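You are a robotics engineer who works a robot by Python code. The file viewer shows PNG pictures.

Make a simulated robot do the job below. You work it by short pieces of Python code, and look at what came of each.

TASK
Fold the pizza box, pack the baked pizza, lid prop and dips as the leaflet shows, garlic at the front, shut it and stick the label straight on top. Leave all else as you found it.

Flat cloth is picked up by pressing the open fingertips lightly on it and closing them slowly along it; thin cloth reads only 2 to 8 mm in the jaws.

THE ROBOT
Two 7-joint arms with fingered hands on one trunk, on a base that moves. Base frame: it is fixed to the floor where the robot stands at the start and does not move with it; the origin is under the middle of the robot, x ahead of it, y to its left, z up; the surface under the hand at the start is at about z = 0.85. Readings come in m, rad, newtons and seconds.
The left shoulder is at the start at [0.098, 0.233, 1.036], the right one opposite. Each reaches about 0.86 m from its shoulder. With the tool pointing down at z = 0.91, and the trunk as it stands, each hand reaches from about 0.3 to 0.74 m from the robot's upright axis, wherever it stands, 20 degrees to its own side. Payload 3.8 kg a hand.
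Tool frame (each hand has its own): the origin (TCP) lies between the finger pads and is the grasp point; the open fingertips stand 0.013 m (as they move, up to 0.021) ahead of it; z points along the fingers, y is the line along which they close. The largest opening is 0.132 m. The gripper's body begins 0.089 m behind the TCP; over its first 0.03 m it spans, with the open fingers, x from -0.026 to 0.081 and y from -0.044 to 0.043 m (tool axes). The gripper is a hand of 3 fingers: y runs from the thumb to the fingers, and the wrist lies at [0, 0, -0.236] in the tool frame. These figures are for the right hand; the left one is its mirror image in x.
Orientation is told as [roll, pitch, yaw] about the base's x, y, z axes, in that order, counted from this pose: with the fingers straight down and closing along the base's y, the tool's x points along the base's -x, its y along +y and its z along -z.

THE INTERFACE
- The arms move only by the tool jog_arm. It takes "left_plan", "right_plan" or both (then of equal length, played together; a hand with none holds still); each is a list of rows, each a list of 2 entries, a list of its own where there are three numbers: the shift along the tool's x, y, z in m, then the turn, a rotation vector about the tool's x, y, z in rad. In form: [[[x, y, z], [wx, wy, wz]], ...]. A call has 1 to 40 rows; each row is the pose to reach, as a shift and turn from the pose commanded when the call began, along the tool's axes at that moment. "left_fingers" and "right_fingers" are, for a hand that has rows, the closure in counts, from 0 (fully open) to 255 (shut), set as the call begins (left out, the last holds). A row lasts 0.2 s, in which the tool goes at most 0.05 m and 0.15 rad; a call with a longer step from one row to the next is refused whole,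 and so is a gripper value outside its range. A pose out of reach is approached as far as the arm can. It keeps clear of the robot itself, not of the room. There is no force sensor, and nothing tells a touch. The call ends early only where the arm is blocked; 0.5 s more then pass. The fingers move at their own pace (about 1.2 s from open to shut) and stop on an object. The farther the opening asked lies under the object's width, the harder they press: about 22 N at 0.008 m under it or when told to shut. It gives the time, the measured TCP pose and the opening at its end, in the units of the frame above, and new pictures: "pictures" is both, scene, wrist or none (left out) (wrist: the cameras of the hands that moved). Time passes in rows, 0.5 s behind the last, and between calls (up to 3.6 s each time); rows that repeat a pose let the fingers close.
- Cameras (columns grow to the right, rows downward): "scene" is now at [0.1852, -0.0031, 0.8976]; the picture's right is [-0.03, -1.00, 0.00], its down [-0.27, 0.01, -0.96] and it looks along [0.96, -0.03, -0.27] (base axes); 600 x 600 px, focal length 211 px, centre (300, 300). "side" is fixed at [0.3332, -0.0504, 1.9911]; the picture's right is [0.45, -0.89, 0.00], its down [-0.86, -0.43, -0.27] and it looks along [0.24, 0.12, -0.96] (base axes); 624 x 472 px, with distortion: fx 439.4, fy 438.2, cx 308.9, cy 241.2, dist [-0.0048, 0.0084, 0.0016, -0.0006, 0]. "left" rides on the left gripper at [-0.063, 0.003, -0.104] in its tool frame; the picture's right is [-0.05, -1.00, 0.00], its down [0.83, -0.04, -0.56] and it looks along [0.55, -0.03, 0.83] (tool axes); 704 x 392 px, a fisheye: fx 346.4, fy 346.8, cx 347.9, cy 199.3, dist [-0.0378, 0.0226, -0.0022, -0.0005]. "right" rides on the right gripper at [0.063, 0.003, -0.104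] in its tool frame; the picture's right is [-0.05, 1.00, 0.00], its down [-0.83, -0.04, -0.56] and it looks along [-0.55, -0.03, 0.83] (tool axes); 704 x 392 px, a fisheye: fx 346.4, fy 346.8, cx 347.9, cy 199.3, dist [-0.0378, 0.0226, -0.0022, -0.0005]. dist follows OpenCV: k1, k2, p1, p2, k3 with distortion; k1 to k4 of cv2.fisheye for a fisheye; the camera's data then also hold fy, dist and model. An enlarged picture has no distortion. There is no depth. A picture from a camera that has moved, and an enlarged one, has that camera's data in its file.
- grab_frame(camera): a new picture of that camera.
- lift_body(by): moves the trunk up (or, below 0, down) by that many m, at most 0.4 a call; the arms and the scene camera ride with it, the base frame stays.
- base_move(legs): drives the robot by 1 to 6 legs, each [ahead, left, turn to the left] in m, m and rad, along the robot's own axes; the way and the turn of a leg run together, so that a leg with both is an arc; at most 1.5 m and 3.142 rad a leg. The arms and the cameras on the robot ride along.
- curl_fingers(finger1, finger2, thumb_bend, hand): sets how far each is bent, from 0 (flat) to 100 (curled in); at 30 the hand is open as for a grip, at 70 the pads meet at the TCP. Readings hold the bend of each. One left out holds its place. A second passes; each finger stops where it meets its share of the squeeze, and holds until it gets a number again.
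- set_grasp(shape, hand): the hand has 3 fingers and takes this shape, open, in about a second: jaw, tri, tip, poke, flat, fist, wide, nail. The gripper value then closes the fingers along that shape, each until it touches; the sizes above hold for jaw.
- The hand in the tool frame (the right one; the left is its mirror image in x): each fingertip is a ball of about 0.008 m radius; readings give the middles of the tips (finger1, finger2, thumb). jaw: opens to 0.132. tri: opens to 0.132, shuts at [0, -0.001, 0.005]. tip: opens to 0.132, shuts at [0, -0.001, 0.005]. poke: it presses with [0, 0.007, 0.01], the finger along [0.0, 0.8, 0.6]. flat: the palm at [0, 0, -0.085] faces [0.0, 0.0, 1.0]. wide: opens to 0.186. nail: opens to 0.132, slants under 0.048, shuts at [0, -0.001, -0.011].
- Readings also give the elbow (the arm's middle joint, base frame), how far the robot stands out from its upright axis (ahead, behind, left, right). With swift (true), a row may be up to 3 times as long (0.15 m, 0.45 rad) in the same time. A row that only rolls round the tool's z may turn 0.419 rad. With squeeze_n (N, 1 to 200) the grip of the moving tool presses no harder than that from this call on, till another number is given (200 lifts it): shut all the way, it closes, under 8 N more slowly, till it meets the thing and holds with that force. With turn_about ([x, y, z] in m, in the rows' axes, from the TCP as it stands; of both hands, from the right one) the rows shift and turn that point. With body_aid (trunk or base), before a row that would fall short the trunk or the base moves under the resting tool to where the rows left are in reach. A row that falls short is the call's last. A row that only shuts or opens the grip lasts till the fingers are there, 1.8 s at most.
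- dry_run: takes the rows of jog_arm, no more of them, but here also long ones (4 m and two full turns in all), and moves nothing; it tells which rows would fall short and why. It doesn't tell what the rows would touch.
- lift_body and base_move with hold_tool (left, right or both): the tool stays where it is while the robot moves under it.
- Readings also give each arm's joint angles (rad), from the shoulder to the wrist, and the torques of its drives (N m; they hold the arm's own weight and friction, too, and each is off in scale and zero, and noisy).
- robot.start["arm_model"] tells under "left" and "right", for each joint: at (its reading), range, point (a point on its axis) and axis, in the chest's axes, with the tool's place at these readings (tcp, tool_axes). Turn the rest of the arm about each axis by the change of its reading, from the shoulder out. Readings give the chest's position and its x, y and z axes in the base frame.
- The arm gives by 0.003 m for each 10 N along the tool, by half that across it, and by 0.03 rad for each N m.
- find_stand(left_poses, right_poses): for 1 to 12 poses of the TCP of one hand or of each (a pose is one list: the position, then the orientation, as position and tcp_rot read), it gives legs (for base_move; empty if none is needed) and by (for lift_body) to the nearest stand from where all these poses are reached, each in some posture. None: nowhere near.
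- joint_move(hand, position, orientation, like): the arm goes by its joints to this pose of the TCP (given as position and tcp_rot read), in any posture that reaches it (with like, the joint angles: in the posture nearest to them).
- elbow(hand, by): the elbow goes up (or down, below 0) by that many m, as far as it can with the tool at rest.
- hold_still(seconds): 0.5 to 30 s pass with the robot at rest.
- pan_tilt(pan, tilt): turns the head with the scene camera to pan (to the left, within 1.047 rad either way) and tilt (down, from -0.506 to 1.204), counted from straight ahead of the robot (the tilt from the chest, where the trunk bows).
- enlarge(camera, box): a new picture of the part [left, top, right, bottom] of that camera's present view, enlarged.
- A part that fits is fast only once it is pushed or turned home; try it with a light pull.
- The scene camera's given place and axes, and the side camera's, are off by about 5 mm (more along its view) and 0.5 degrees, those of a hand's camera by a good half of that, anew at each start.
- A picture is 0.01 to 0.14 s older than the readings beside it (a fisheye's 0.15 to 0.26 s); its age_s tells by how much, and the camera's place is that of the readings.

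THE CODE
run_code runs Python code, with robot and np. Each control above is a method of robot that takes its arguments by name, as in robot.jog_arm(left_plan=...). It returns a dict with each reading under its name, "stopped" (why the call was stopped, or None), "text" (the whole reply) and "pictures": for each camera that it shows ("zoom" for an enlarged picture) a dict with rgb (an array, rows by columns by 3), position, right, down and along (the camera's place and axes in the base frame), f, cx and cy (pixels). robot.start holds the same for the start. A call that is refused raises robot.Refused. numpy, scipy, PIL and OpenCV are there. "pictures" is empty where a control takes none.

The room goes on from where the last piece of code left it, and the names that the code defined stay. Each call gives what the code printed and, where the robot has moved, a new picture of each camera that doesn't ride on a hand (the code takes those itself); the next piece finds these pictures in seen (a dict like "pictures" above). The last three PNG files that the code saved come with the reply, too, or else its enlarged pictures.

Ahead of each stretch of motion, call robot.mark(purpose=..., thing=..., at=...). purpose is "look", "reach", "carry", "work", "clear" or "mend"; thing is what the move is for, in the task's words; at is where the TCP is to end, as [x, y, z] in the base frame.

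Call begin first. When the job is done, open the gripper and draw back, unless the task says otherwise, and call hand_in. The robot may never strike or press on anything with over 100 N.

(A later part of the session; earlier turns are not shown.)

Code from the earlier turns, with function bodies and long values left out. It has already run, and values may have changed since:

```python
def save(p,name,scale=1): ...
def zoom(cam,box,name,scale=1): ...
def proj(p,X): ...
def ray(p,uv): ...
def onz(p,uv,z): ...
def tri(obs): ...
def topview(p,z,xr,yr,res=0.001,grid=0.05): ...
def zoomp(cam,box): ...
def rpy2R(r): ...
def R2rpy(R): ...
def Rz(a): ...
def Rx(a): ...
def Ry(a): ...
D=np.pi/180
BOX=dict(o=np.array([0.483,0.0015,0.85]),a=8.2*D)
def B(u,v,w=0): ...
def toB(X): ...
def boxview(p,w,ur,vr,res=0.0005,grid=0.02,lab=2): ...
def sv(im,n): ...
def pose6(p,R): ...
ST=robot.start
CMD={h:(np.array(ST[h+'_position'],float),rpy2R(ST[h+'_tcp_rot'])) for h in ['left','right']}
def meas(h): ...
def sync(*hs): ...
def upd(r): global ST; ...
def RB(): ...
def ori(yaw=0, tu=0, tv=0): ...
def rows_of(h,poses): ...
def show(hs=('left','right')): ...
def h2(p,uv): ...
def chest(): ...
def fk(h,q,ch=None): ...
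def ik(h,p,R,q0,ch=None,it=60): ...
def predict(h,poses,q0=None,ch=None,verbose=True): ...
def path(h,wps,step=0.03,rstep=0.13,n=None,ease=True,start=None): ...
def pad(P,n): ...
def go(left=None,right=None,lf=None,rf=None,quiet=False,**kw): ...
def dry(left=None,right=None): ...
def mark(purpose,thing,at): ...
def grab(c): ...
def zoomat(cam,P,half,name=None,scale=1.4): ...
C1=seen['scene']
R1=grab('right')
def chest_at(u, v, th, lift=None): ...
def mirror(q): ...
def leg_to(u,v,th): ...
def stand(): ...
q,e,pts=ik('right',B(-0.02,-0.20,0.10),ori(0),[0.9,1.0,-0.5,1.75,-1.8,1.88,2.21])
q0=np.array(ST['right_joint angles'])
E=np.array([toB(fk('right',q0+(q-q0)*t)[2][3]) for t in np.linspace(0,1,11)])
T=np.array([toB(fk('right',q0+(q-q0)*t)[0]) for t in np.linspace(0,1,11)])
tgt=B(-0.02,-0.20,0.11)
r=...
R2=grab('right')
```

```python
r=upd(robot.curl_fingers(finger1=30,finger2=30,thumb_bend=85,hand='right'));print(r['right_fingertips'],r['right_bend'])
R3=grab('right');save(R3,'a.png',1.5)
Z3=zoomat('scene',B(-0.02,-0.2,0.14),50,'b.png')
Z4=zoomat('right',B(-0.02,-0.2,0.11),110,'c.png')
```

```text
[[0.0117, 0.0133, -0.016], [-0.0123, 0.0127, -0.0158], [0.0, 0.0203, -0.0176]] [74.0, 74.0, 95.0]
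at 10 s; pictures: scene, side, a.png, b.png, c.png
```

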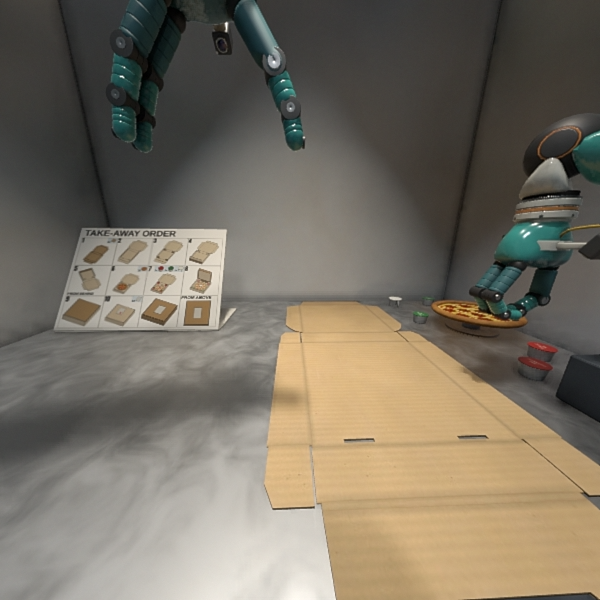

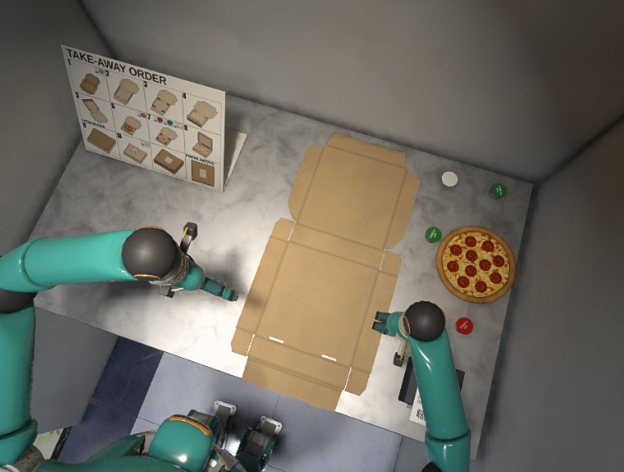

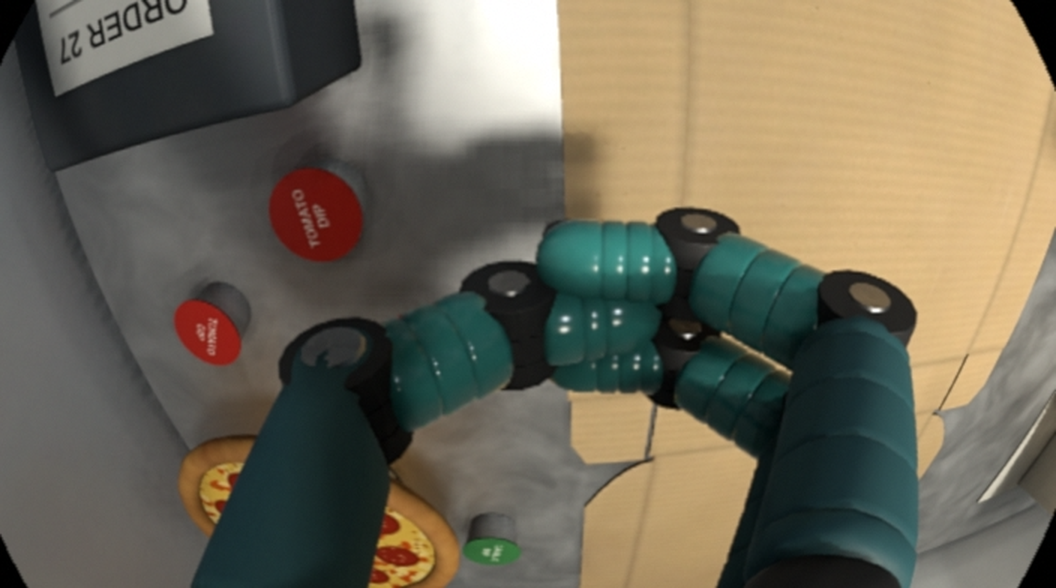

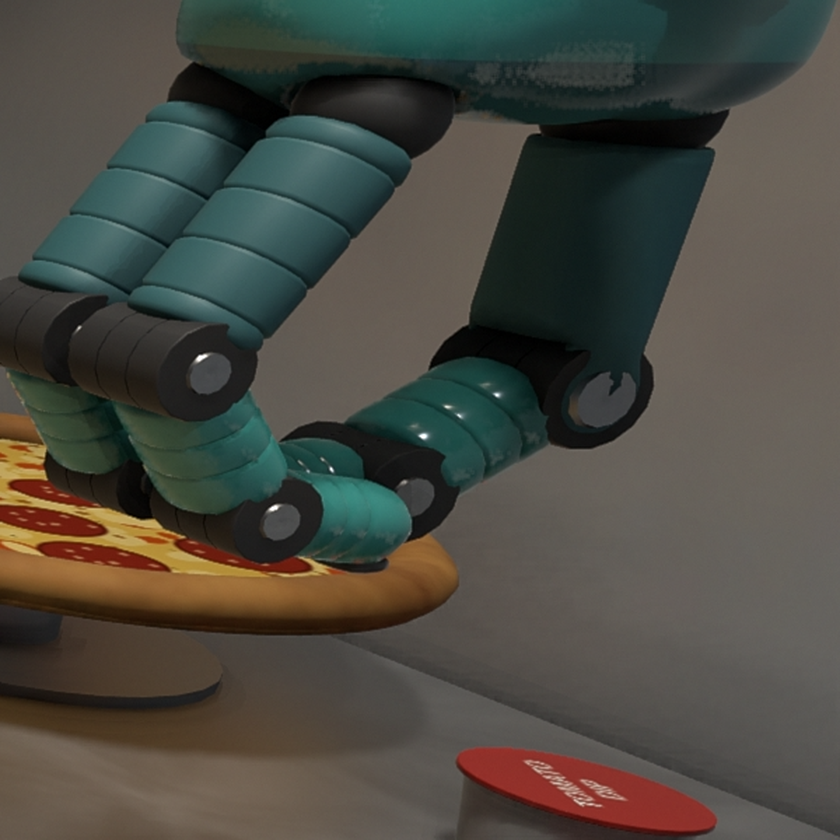

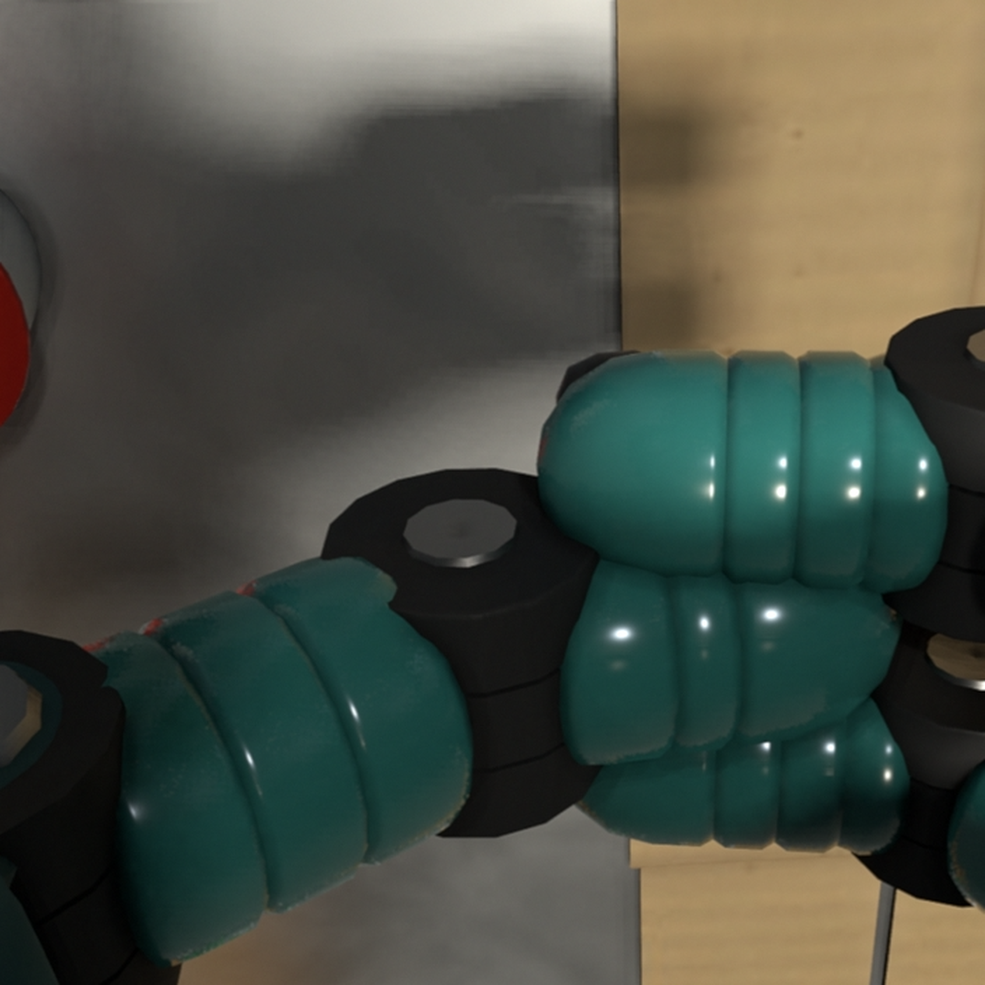

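```python
mark('mend','pizza box right side wall',CMD['right'][0])
r=upd(robot.set_grasp(shape='nail',hand='right'));print(r['text'])
R3=grab('right');save(R3,'a.png',1.5)
Z3=zoomat('scene',B(-0.02,-0.2,0.14),60,'b.png')
```

```text
time: 11.3
left_position: [0.3659, 0.206, 1.1789]
left_tcp_rot: [0.001, -0.004, 0.144]
left_gripper_width: 0.1318
left_shape: jaw
left_bend: [30.0, 30.0, 30.0]
left_fingertips: [[-0.0118, 0.0742, 0.0049], [0.0119, 0.0746, 0.0051], [-0.0004, -0.0748, 0.0045]]
left_joint angles: [1.895, 0.77, -0.972, 1.541, -1.295, 1.962, -0.291]
left_joint torques: [16.82, 4.15, 3.97, 1.69, -0.35, 0.04, -0.15]
left_elbow: [0.2251, 0.4414, 1.294]
right_position: [0.4918, -0.1986, 0.9605]
right_tcp_rot: [0.004, 0.0, 0.141]
right_gripper_width: 0.1315
right_shape: nail
right_bend: [30.0, 30.0, 32.0]
right_fingertips: [[0.0125, 0.0726, 0.0063], [-0.0119, 0.0731, 0.006], [-0.0007, -0.0725, 0.0063]]
right_joint angles: [1.054, 1.093, -0.567, 1.541, -1.803, 1.85, 2.121]
right_joint torques: [13.19, 8.58, 6.29, 1.15, 0.0, -0.02, 0.02]
right_elbow: [0.2535, -0.36, 1.1206]
trunk travel left (down, up): [-0.475, 0.007]
robot x, y, heading: [-0.054, 0.0787, 0.145]
stands out: [0.551, 0.28, 0.393, 0.553]
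chest position: [-0.0666, 0.074, 1.1781]
chest axes: [[0.9771, 0.1426, -0.1578], [-0.1445, 0.9895, 0.0], [0.1561, 0.0228, 0.9875]]
head pan, tilt: [-0.031, 0.272]
at 11 s; pictures: scene, side, a.png, b.png
```

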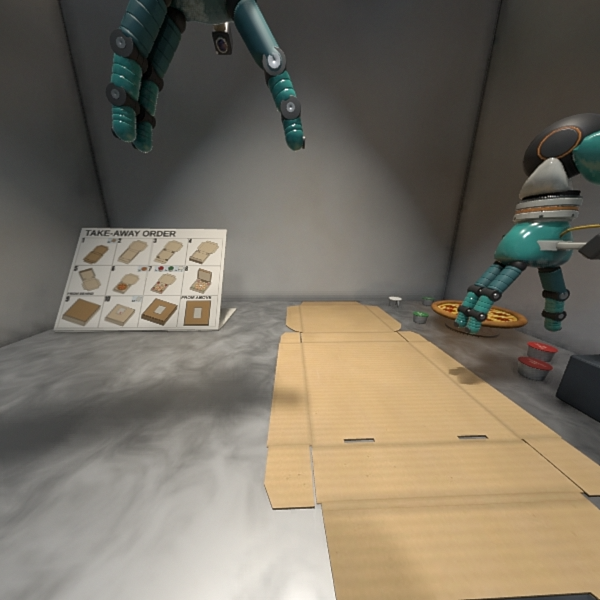

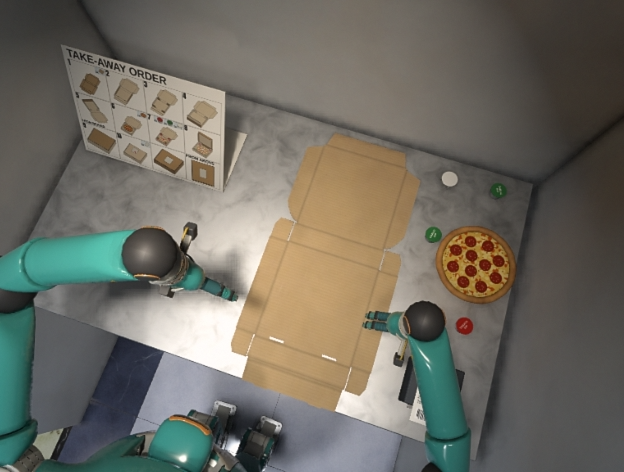

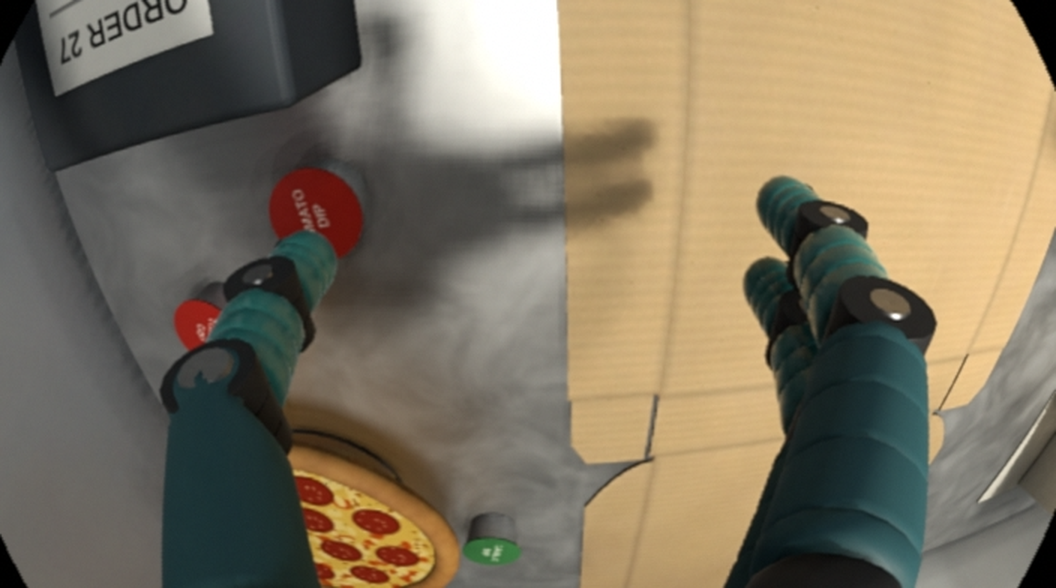

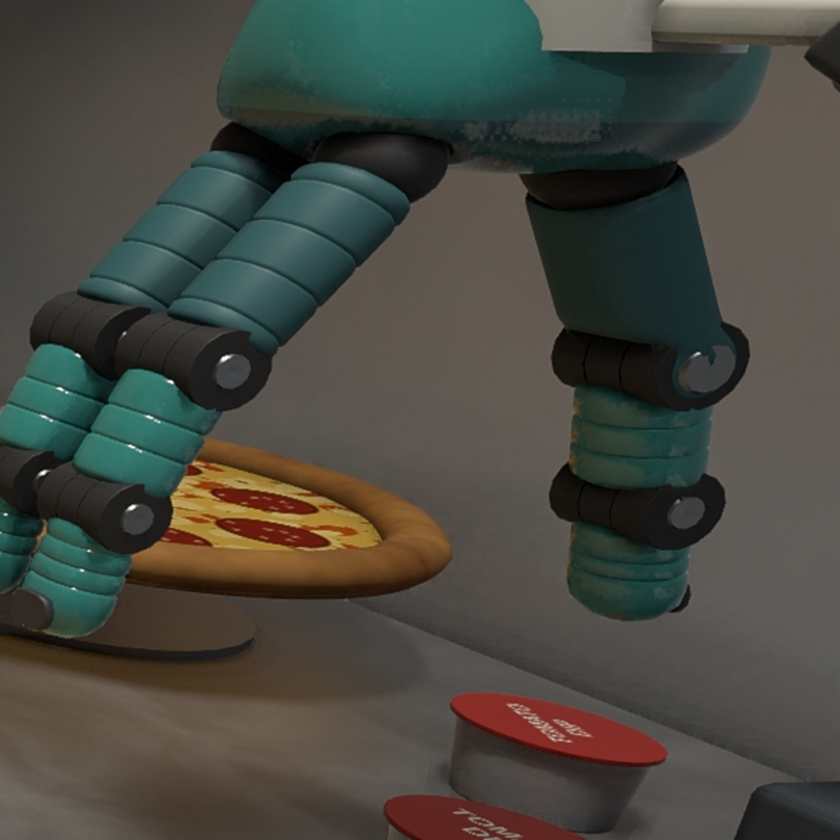

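```python
mark('reach','pizza box right side wall',B(-0.02,-0.2,0.02))
r=upd(robot.curl_fingers(thumb_bend=85,hand='right'));print(r['right_fingertips'],r['right_bend'])
R3=grab('right');save(R3,'a.png',1.5)
Z3=zoomat('scene',B(-0.02,-0.2,0.14),50,'b.png')
Z4=zoomat('right',B(-0.02,-0.22,0.125),130,'c.png')
```

```text
[[0.0115, 0.0738, 0.0054], [-0.012, 0.0737, 0.0054], [-0.0003, -0.0096, 0.0078]] [30.0, 30.0, 81.0]
at 12 s; pictures: scene, side, a.png, b.png, c.png
```

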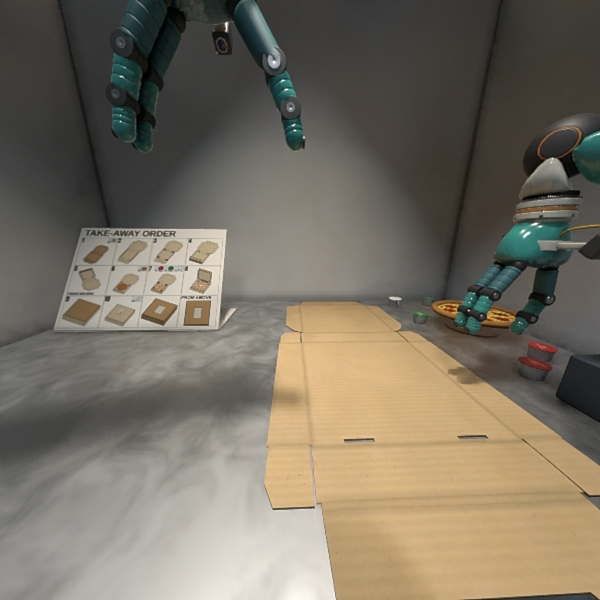

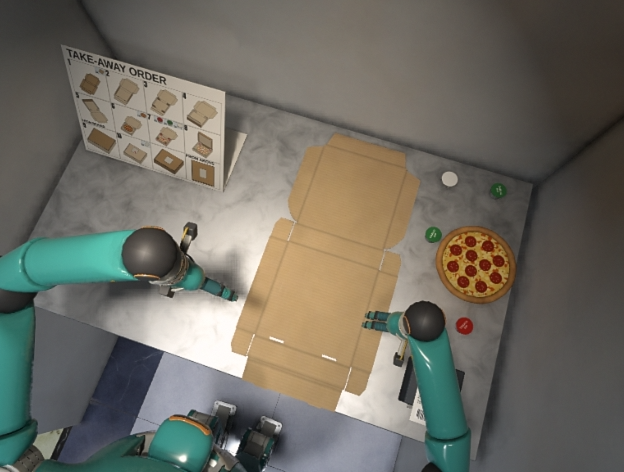

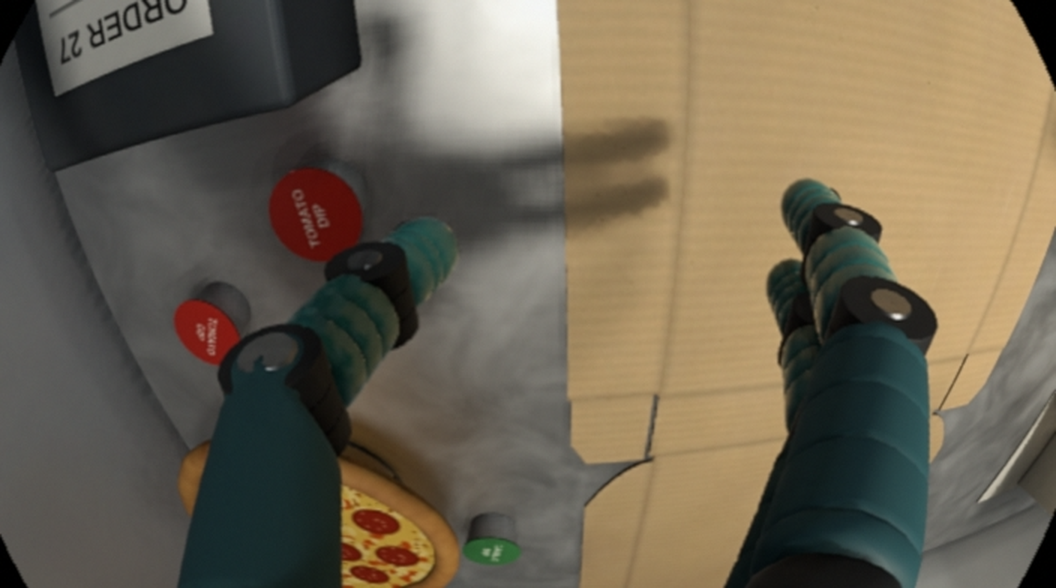

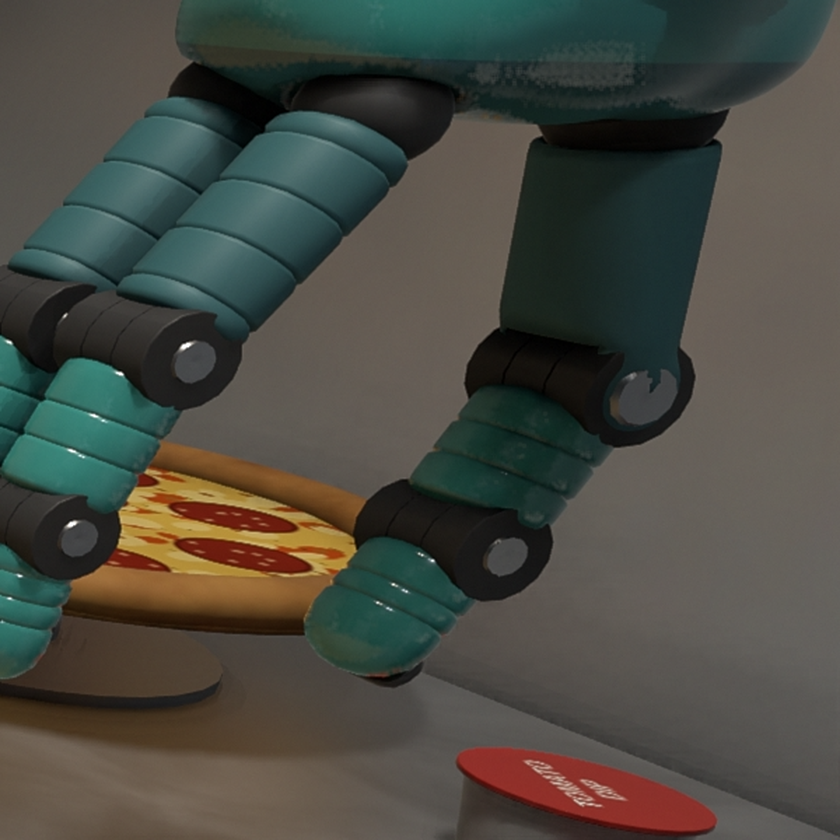

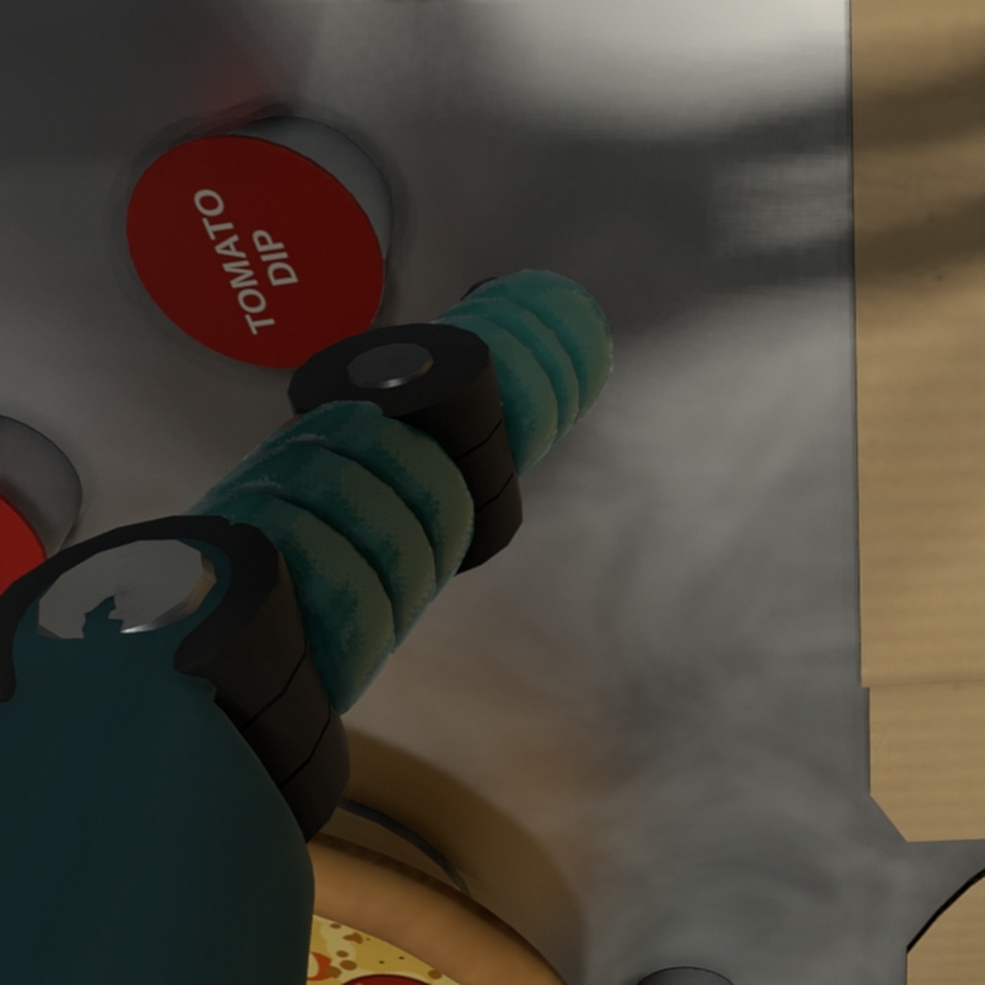

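```python
def toT(h,X):
    p,R=meas(h);return R.T@(np.array(X)-p)
def onplane(p,uv,P0,n):
    d=ray(p,uv);return p['position']+d*((P0-p['position'])@n)/(d@n)
for a,b in [((505,553),(390,365)),((642,397),(125,588))]:
    X,e=tri([(Z3,np.array(a)/1.4),(Z4,np.array(b)/1.4)]);print(toT('right',X).round(4),e)
g=robot.grab_frame(camera='right');print(g['text'])
Z3=zoomat('scene',B(-0.02,-0.21,0.115),25,'b.png')
Z4=zoomat('right',B(-0.02,-0.22,0.125),130,'c.png')
```

```text
[ 0.0004 -0.0339 -0.0008] [0.006743984959704522, 0.006743984959704525]
[-0.0009 -0.0493 -0.0315] [0.004969052676819358, 0.004969052676819315]
taken
at 12 s; pictures: b.png, c.png
```

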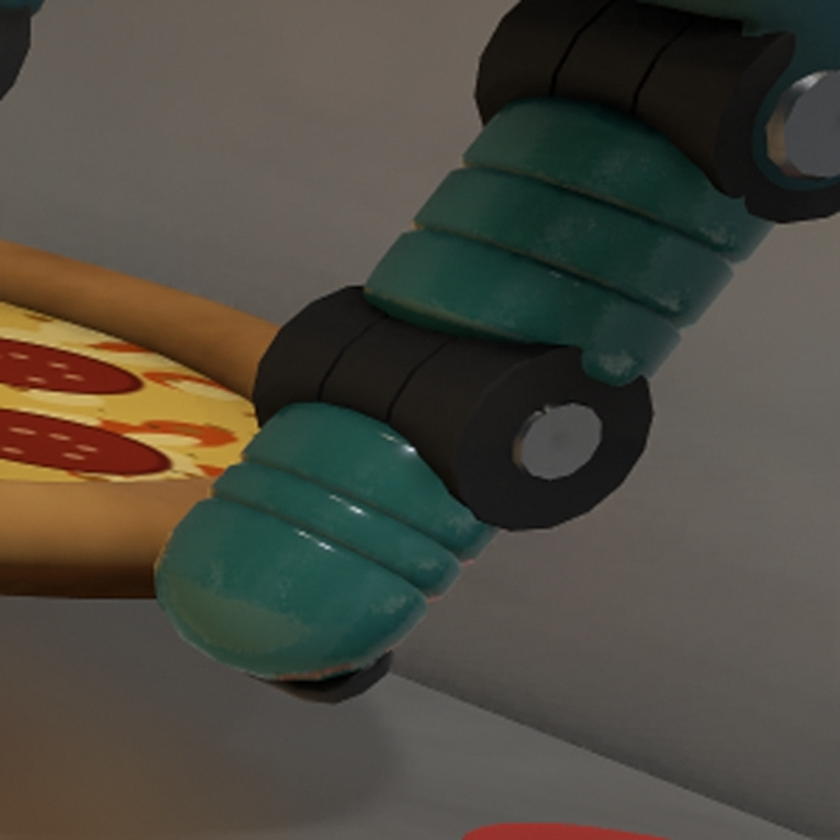

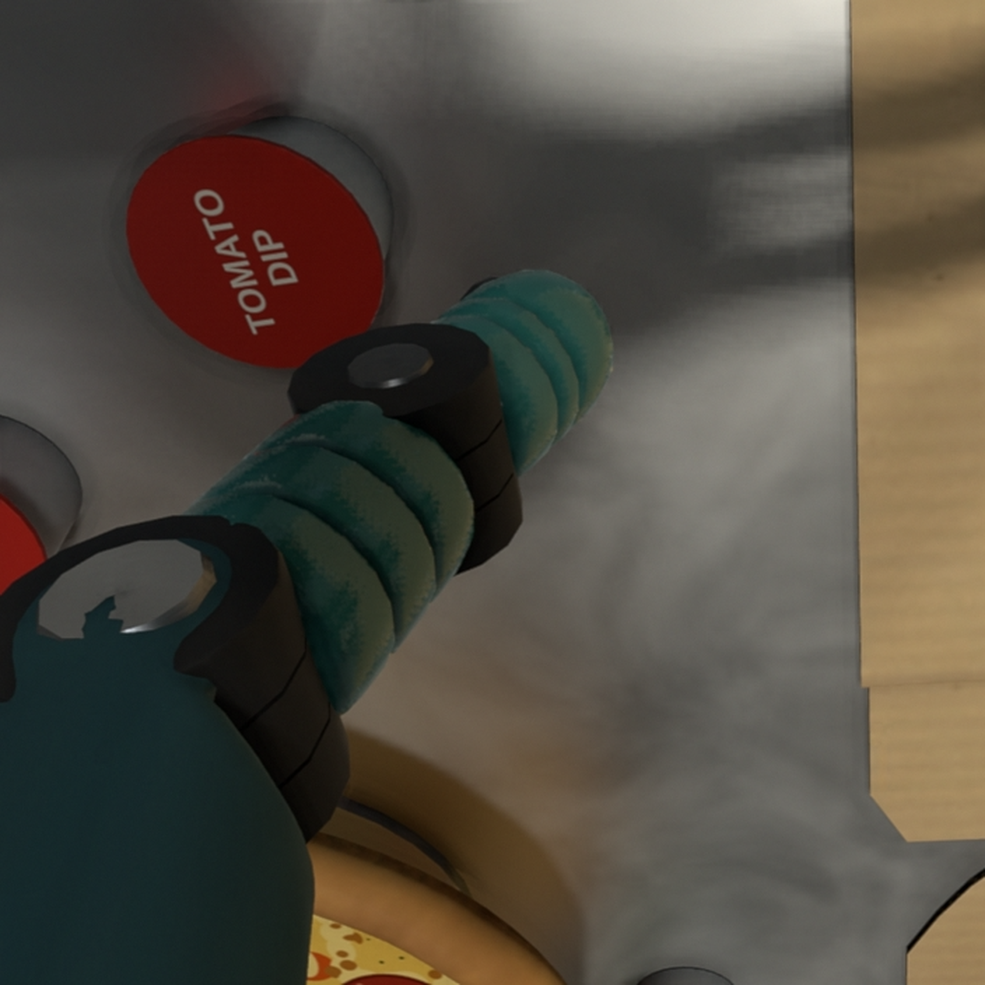

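```python
p,R=meas('right')
for xt in [0.012,0.015]:
    print([toT('right',onplane(Z3,np.array(a)/1.4,p+R[:,0]*xt,R[:,0])).round(4) for a in [(560,440),(828,125)]])
print([toT('right',onplane(Z3,np.array(a)/1.4,p,R[:,0])).round(4) for a in [(285,592),(270,685),(365,668)]])
print(proj(Z3,p+R@np.array(ST['right_fingertips'][2]))*1.4, Z3['age_s'])
# left hand (jaw open) from the start picture, for the joint layout
pl,Rl=meas('left');ZL=zoomat('scene',pl+np.array([0,0,0.05]),120,'a.png')
```

```text
[array([ 0.012 , -0.0094, -0.0081]), array([ 0.012 , -0.0244, -0.0371])]
[array([ 0.015 , -0.0057, -0.0093]), array([ 0.015 , -0.0205, -0.038 ])]
[array([ 0.    , -0.0025,  0.0115]), array([-0.    , -0.0038,  0.021 ]), array([ 0.    , -0.0126,  0.0193])]
[[366.00141844 553.44505817]] 0.036
at 12 s; pictures: a.png
```

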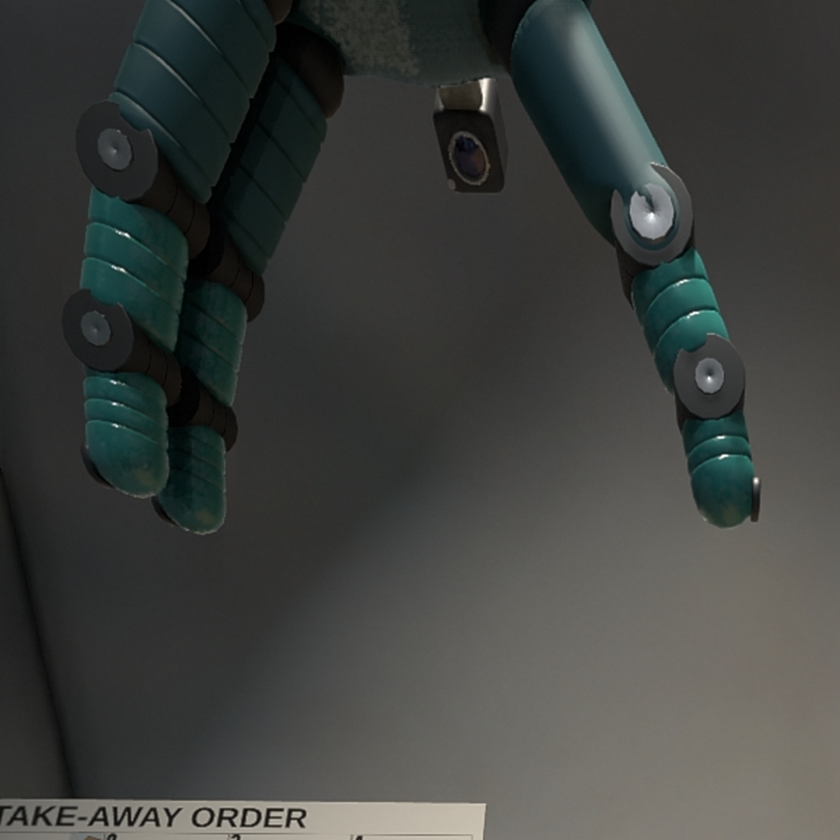

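```python
r=upd(robot.curl_fingers(thumb_bend=89,hand='right'));print(r['right_fingertips'],r['right_bend'])
def tipT(h,i): return np.array(ST[h+'_fingertips'][i])
def at_tip(P,R,t): return (np.array(P)-R@np.array(t),R)
Rs=ori(0,0,15)
PL=path('left',[(B(-0.03,0.10,0.13),ori(0)),(B(-0.015,0.05,0.022),ori(0))],step=0.035)
PR=path('right',[at_tip(B(-0.015,-0.194,0.026),Rs,tipT('right',2))],n=len(PL))
dry(PL,PR);predict('left',PL);predict('right',PR)
mark('reach','pizza box base and right side wall',PR[-1][0])
go(PL,PR,lf=130)
print(ST['right_fingertips'],ST['right_bend'])
Z4=zoomat('right',B(-0.015,-0.2,0.035),130,'c.png')
Z3=zoomat('scene',B(-0.015,-0.194,0.03),25,'b.png')
```

```text
[[0.0115, 0.0738, 0.0054], [-0.012, 0.0737, 0.0054], [0.0008, 0.0194, -0.0168]] [30.0, 30.0, 89.0]
dry: every row is in reach
left maxerr 0.0000 elbow v range 0.294 0.462 end elbow [-0.185  0.294  0.291] q [ 1.63  0.11 -1.29  0.85 -1.7   1.47 -0.51]
right maxerr 0.0002 elbow v range -0.33 -0.326 end elbow [-0.307 -0.328  0.217] q [ 0.85  1.03 -0.5   1.33 -1.73  1.59  1.87]
left B [-14.5  50.9  20.9] err [ 0.5  0.9 -1.1] roterr [0.3 0.1 0.1] w 0.0645 elb [-180.  292.  311.] q [ 1.69  0.12 -1.44  0.86 -1.54  1.4  -0.5 ]
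    tips(B) [[-2.6, 90.9, 15.3], [-26.9, 90.9, 15.5], [-15.0, 8.7, 17.1]] tq [18.31, 4.33, 2.56, 2.8, -0.43, -0.08, -0.12]
right B [ -14.1 -208.5    5.2] err [ 0.1 -0.1  0.4] roterr [-0.2  0.1 -0. ] w 0.0461 elb [-305. -332.  227.] q [ 0.86  1.05 -0.55  1.34 -1.7   1.56  1.88]
    tips(B) [[-25.6, -135.8, 18.8], [-2.1, -135.9, 18.8], [-13.7, -194.7, 27.0]] tq [12.73, 9.48, 5.94, 1.53, 0.2, -0.1, 0.02]
[[0.0115, 0.0738, 0.0054], [-0.012, 0.0737, 0.0054], [-0.0004, 0.0189, -0.0176]] [30.0, 30.0, 88.0]
at 16 s; pictures: scene, side, c.png, b.png
```

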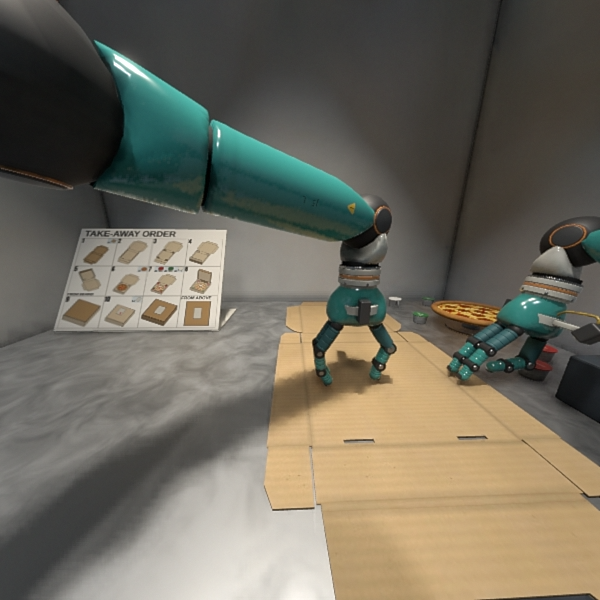

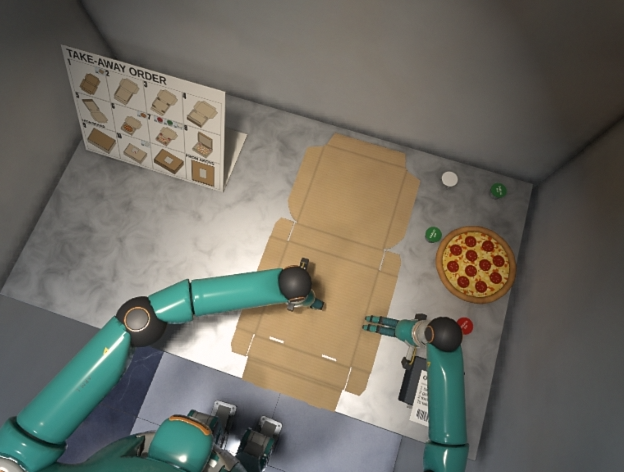

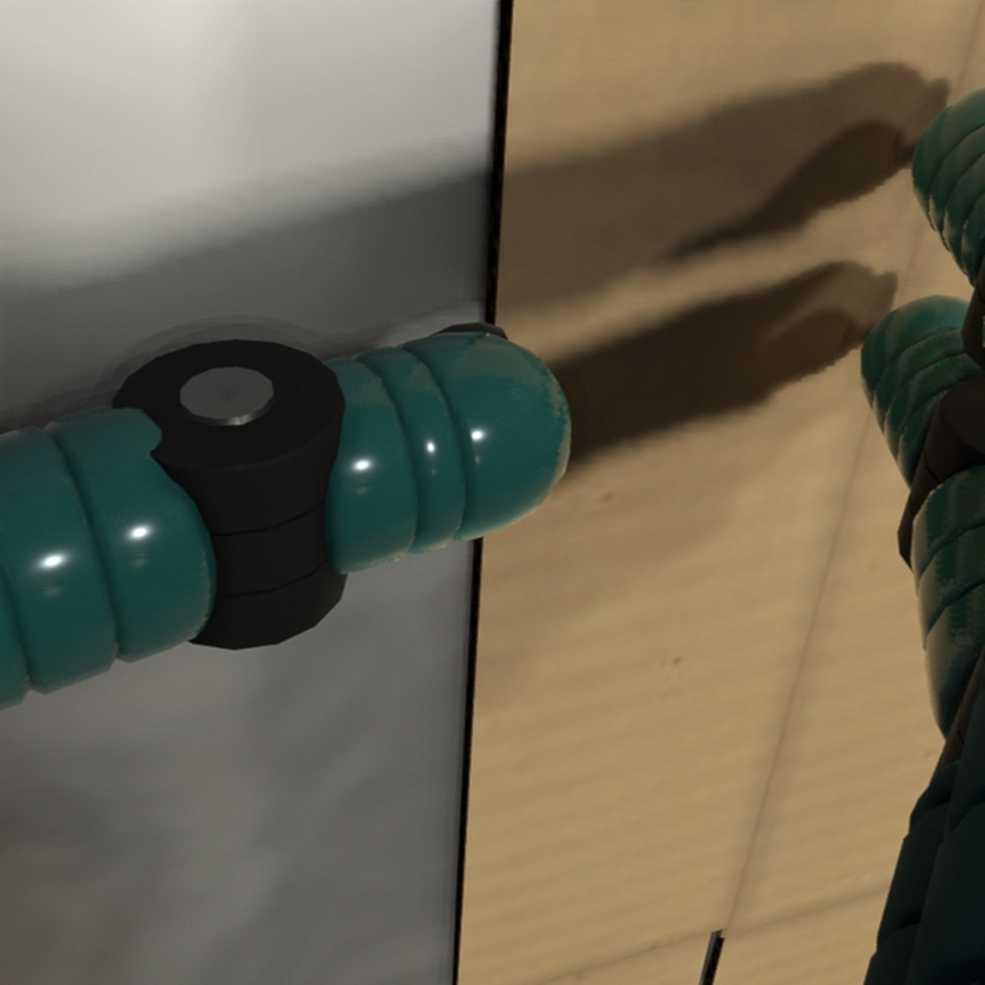

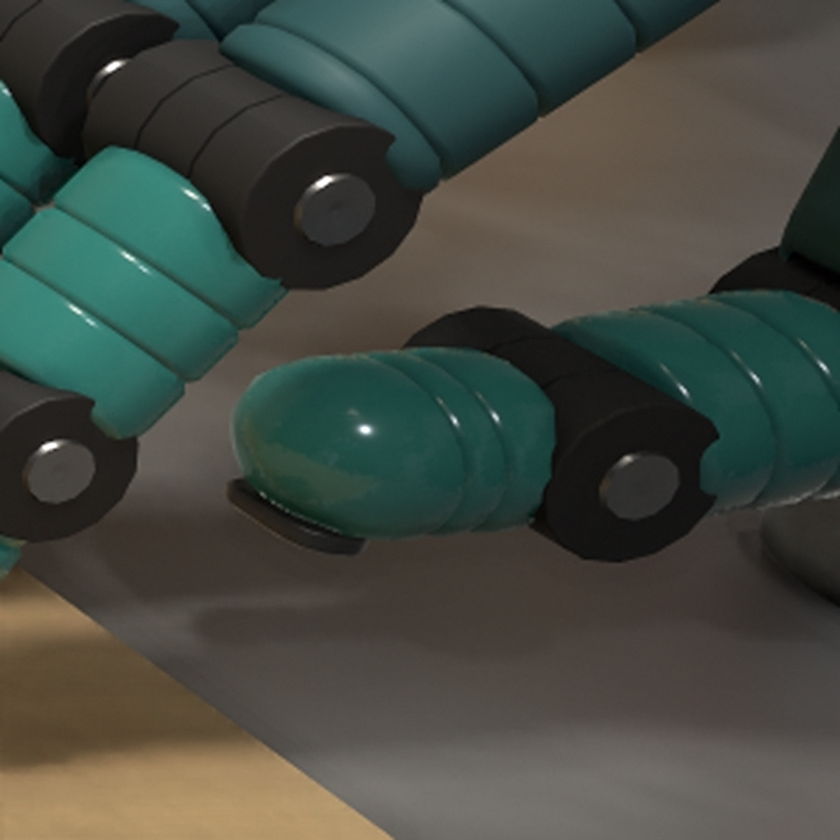

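```python
p,R=meas('right')
print('joint',toT('right',onplane(Z4,np.array((227,395))/1.4,p+R[:,0]*0.0135,R[:,0])).round(4),'tip px',proj(Z4,p+R@tipT('right',2))*1.4)
r=upd(robot.curl_fingers(thumb_bend=86,hand='right'));print(r['right_fingertips'],r['right_bend']);show(['right'])
Z4=zoomat('right',B(-0.015,-0.2,0.035),130,'c.png')
Z3=zoomat('scene',B(-0.015,-0.194,0.02),25,'b.png')
sv(boxview(grab('right'),0.003,(-0.12,0.12),(-0.26,-0.06),res=0.0003,grid=0.01),'a.png')
```

```text
joint [ 0.0135 -0.0022 -0.0311] tip px [[471.93620924 429.39997852]]
[[0.0115, 0.0738, 0.0054], [-0.012, 0.0737, 0.0054], [0.0006, 0.0163, -0.0139]] [30.0, 30.0, 86.0]
right B [ -14.3 -208.3    4.9] err [-0.1  0.1  0.1] roterr [-0.2  0.1 -0. ] w 0.0472 elb [-305. -331.  222.] q [ 0.86  1.05 -0.55  1.34 -1.7   1.56  1.88]
    tips(B) [[-25.7, -135.6, 18.5], [-2.2, -135.7, 18.5], [-14.8, -196.1, 22.5]] tq [12.47, 10.52, 6.26, 1.92, 0.26, -0.08, 0.0]
at 17 s; pictures: scene, side, c.png, b.png, a.png
```

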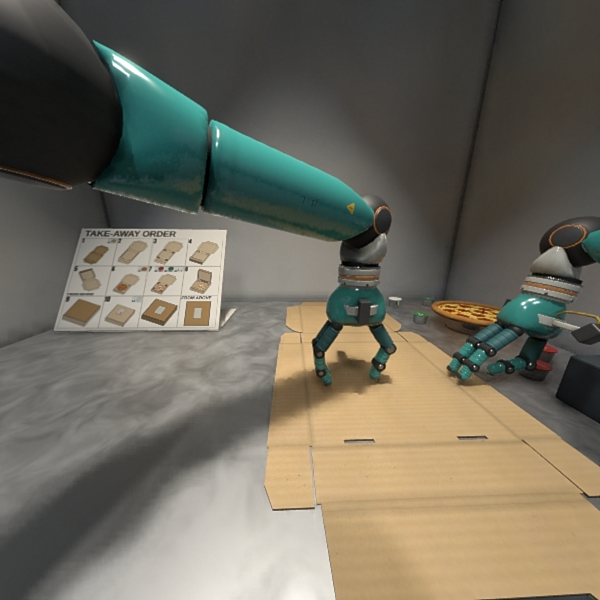

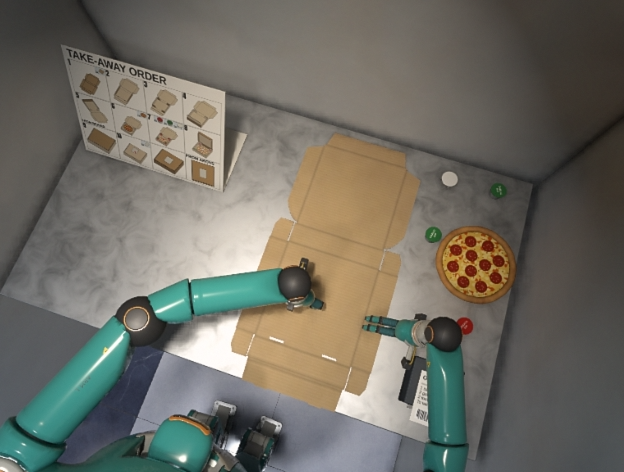

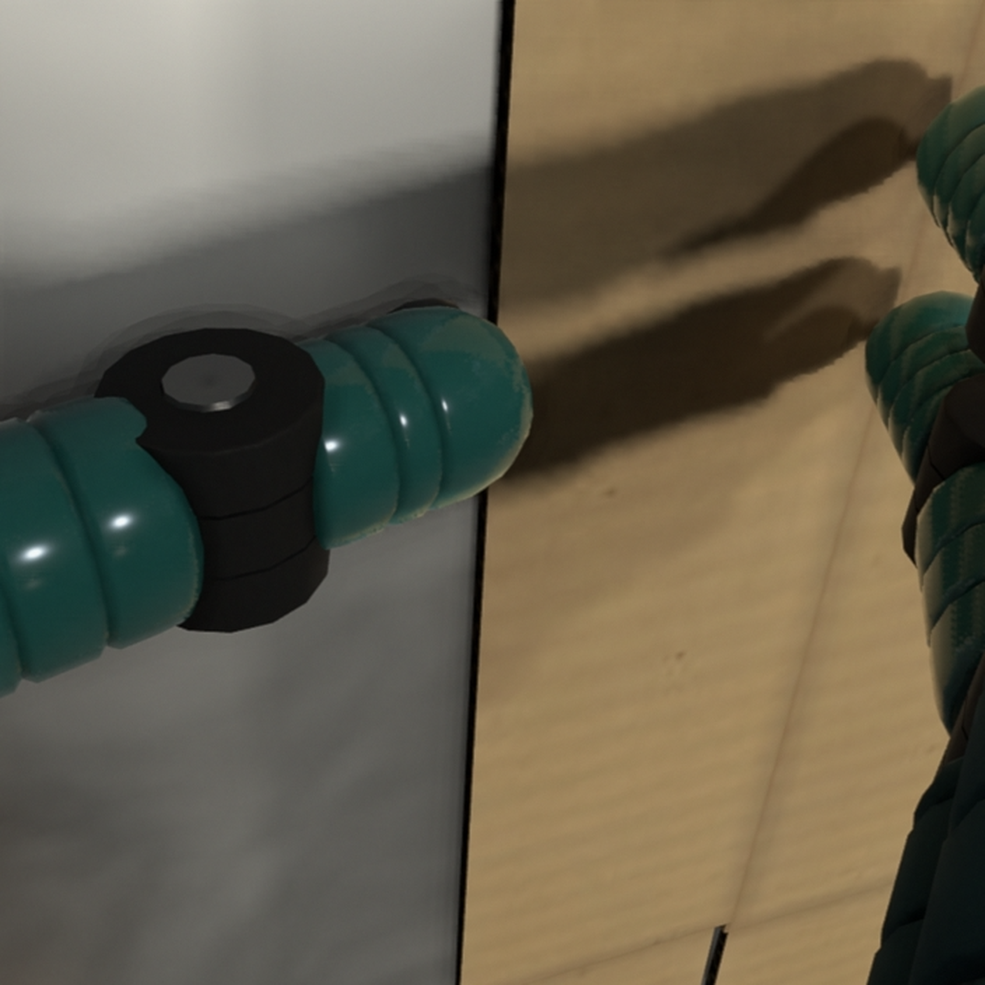

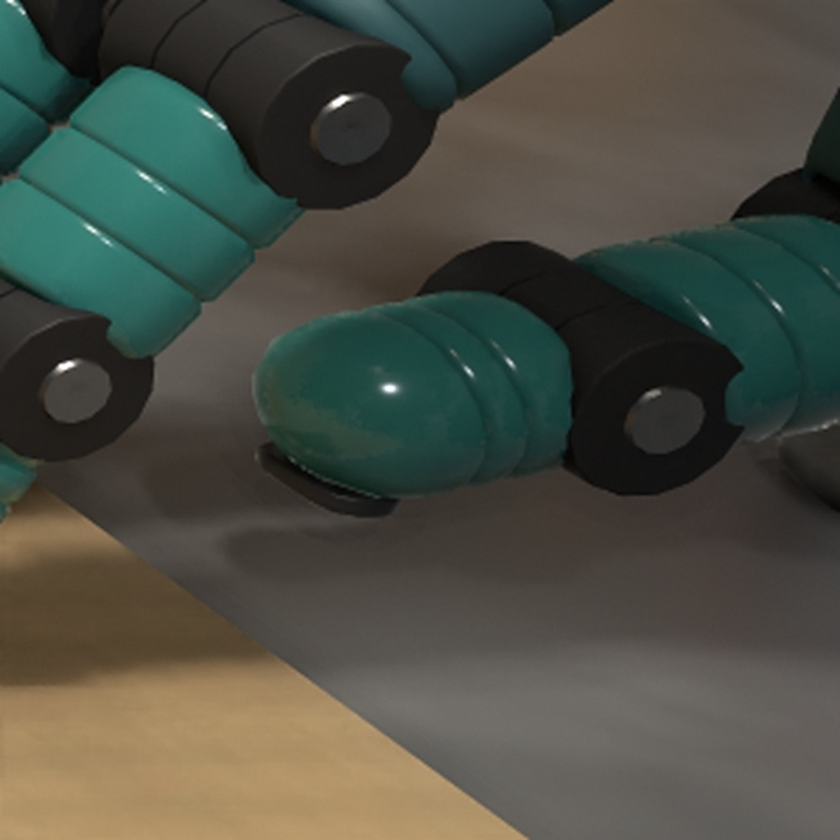

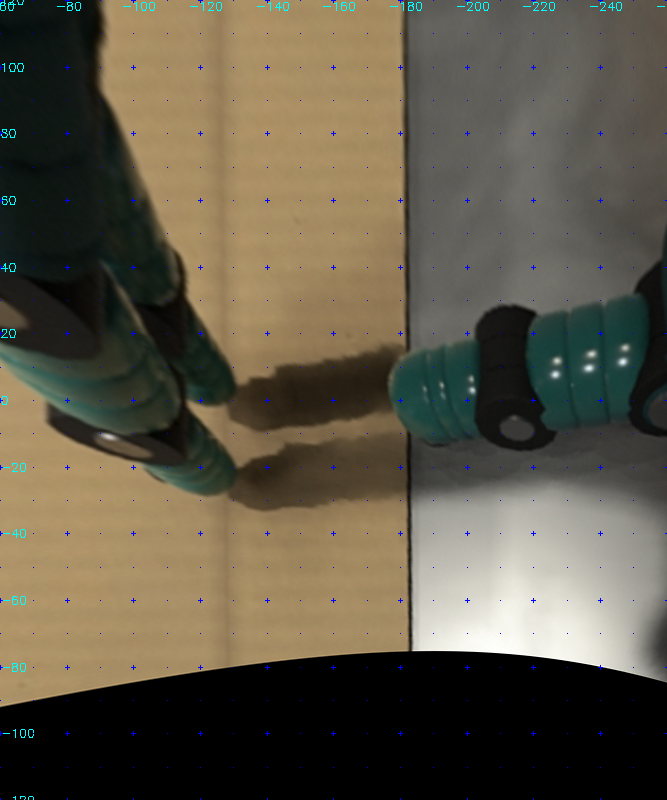

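```python
r=upd(robot.curl_fingers(thumb_bend=82,hand='right'));print(r['right_fingertips'],r['right_bend']);show(['right'])
tT=tipT('right',2)
Rs=ori(0,0,17)
PL=path('left',[(B(-0.015,0.05,0.0145),ori(0))],n=3)
PR=path('right',[at_tip(B(-0.015,-0.195,0.0115),Rs,tT)],n=3)
mark('reach','pizza box base and right side wall',PR[-1][0])
go(PL,PR)
print(ST['right_fingertips'],ST['left_fingertips'])
Z4=zoomat('right',B(-0.015,-0.2,0.02),130,'c.png')
Z3=zoomat('scene',B(-0.015,-0.19,0.01),25,'b.png')
```

```text
[[0.0115, 0.0738, 0.0054], [-0.012, 0.0737, 0.0054], [0.0002, 0.0108, -0.0093]] [30.0, 30.0, 82.0]
right B [ -14.3 -208.4    4.9] err [-0.1 -0.   0.1] roterr [-0.2  0.1 -0. ] w 0.0507 elb [-305. -331.  222.] q [ 0.86  1.05 -0.55  1.34 -1.7   1.56  1.88]
    tips(B) [[-25.7, -135.7, 18.5], [-2.2, -135.8, 18.5], [-14.4, -200.3, 16.6]] tq [12.49, 10.07, 6.07, 1.77, 0.28, -0.07, 0.01]
left B [-14.   49.9  17.3] err [ 1.  -0.1  2.8] roterr [0.4 0.2 0.2] w 0.0648 elb [-184.  289.  306.] q [ 1.68  0.1  -1.44  0.83 -1.55  1.4  -0.51]
    tips(B) [[-2.1, 90.2, 12.1], [-26.8, 89.9, 11.8], [-13.5, 8.3, 12.8]] tq [16.53, 4.17, 1.39, 2.23, -0.64, -0.38, -0.23]
right B [ -14.  -201.4   -0.5] err [0.8 1.2 0.1] roterr [-0.2  0.1 -0. ] w 0.0507 elb [-308. -331.  221.] q [ 0.84  1.03 -0.54  1.32 -1.68  1.55  1.86]
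    tips(B) [[-25.4, -129.2, 15.7], [-1.9, -129.2, 15.6], [-14.1, -193.7, 11.5]] tq [12.86, 10.03, 6.2, 1.83, 0.32, -0.05, -0.02]
[[0.0115, 0.0738, 0.0054], [-0.012, 0.0737, 0.0054], [0.0002, 0.0108, -0.0093]] [[-0.0121, 0.0402, 0.0054], [0.0126, 0.04, 0.0058], [-0.0004, -0.0416, 0.0042]]
at 20 s; pictures: scene, side, c.png, b.png
```

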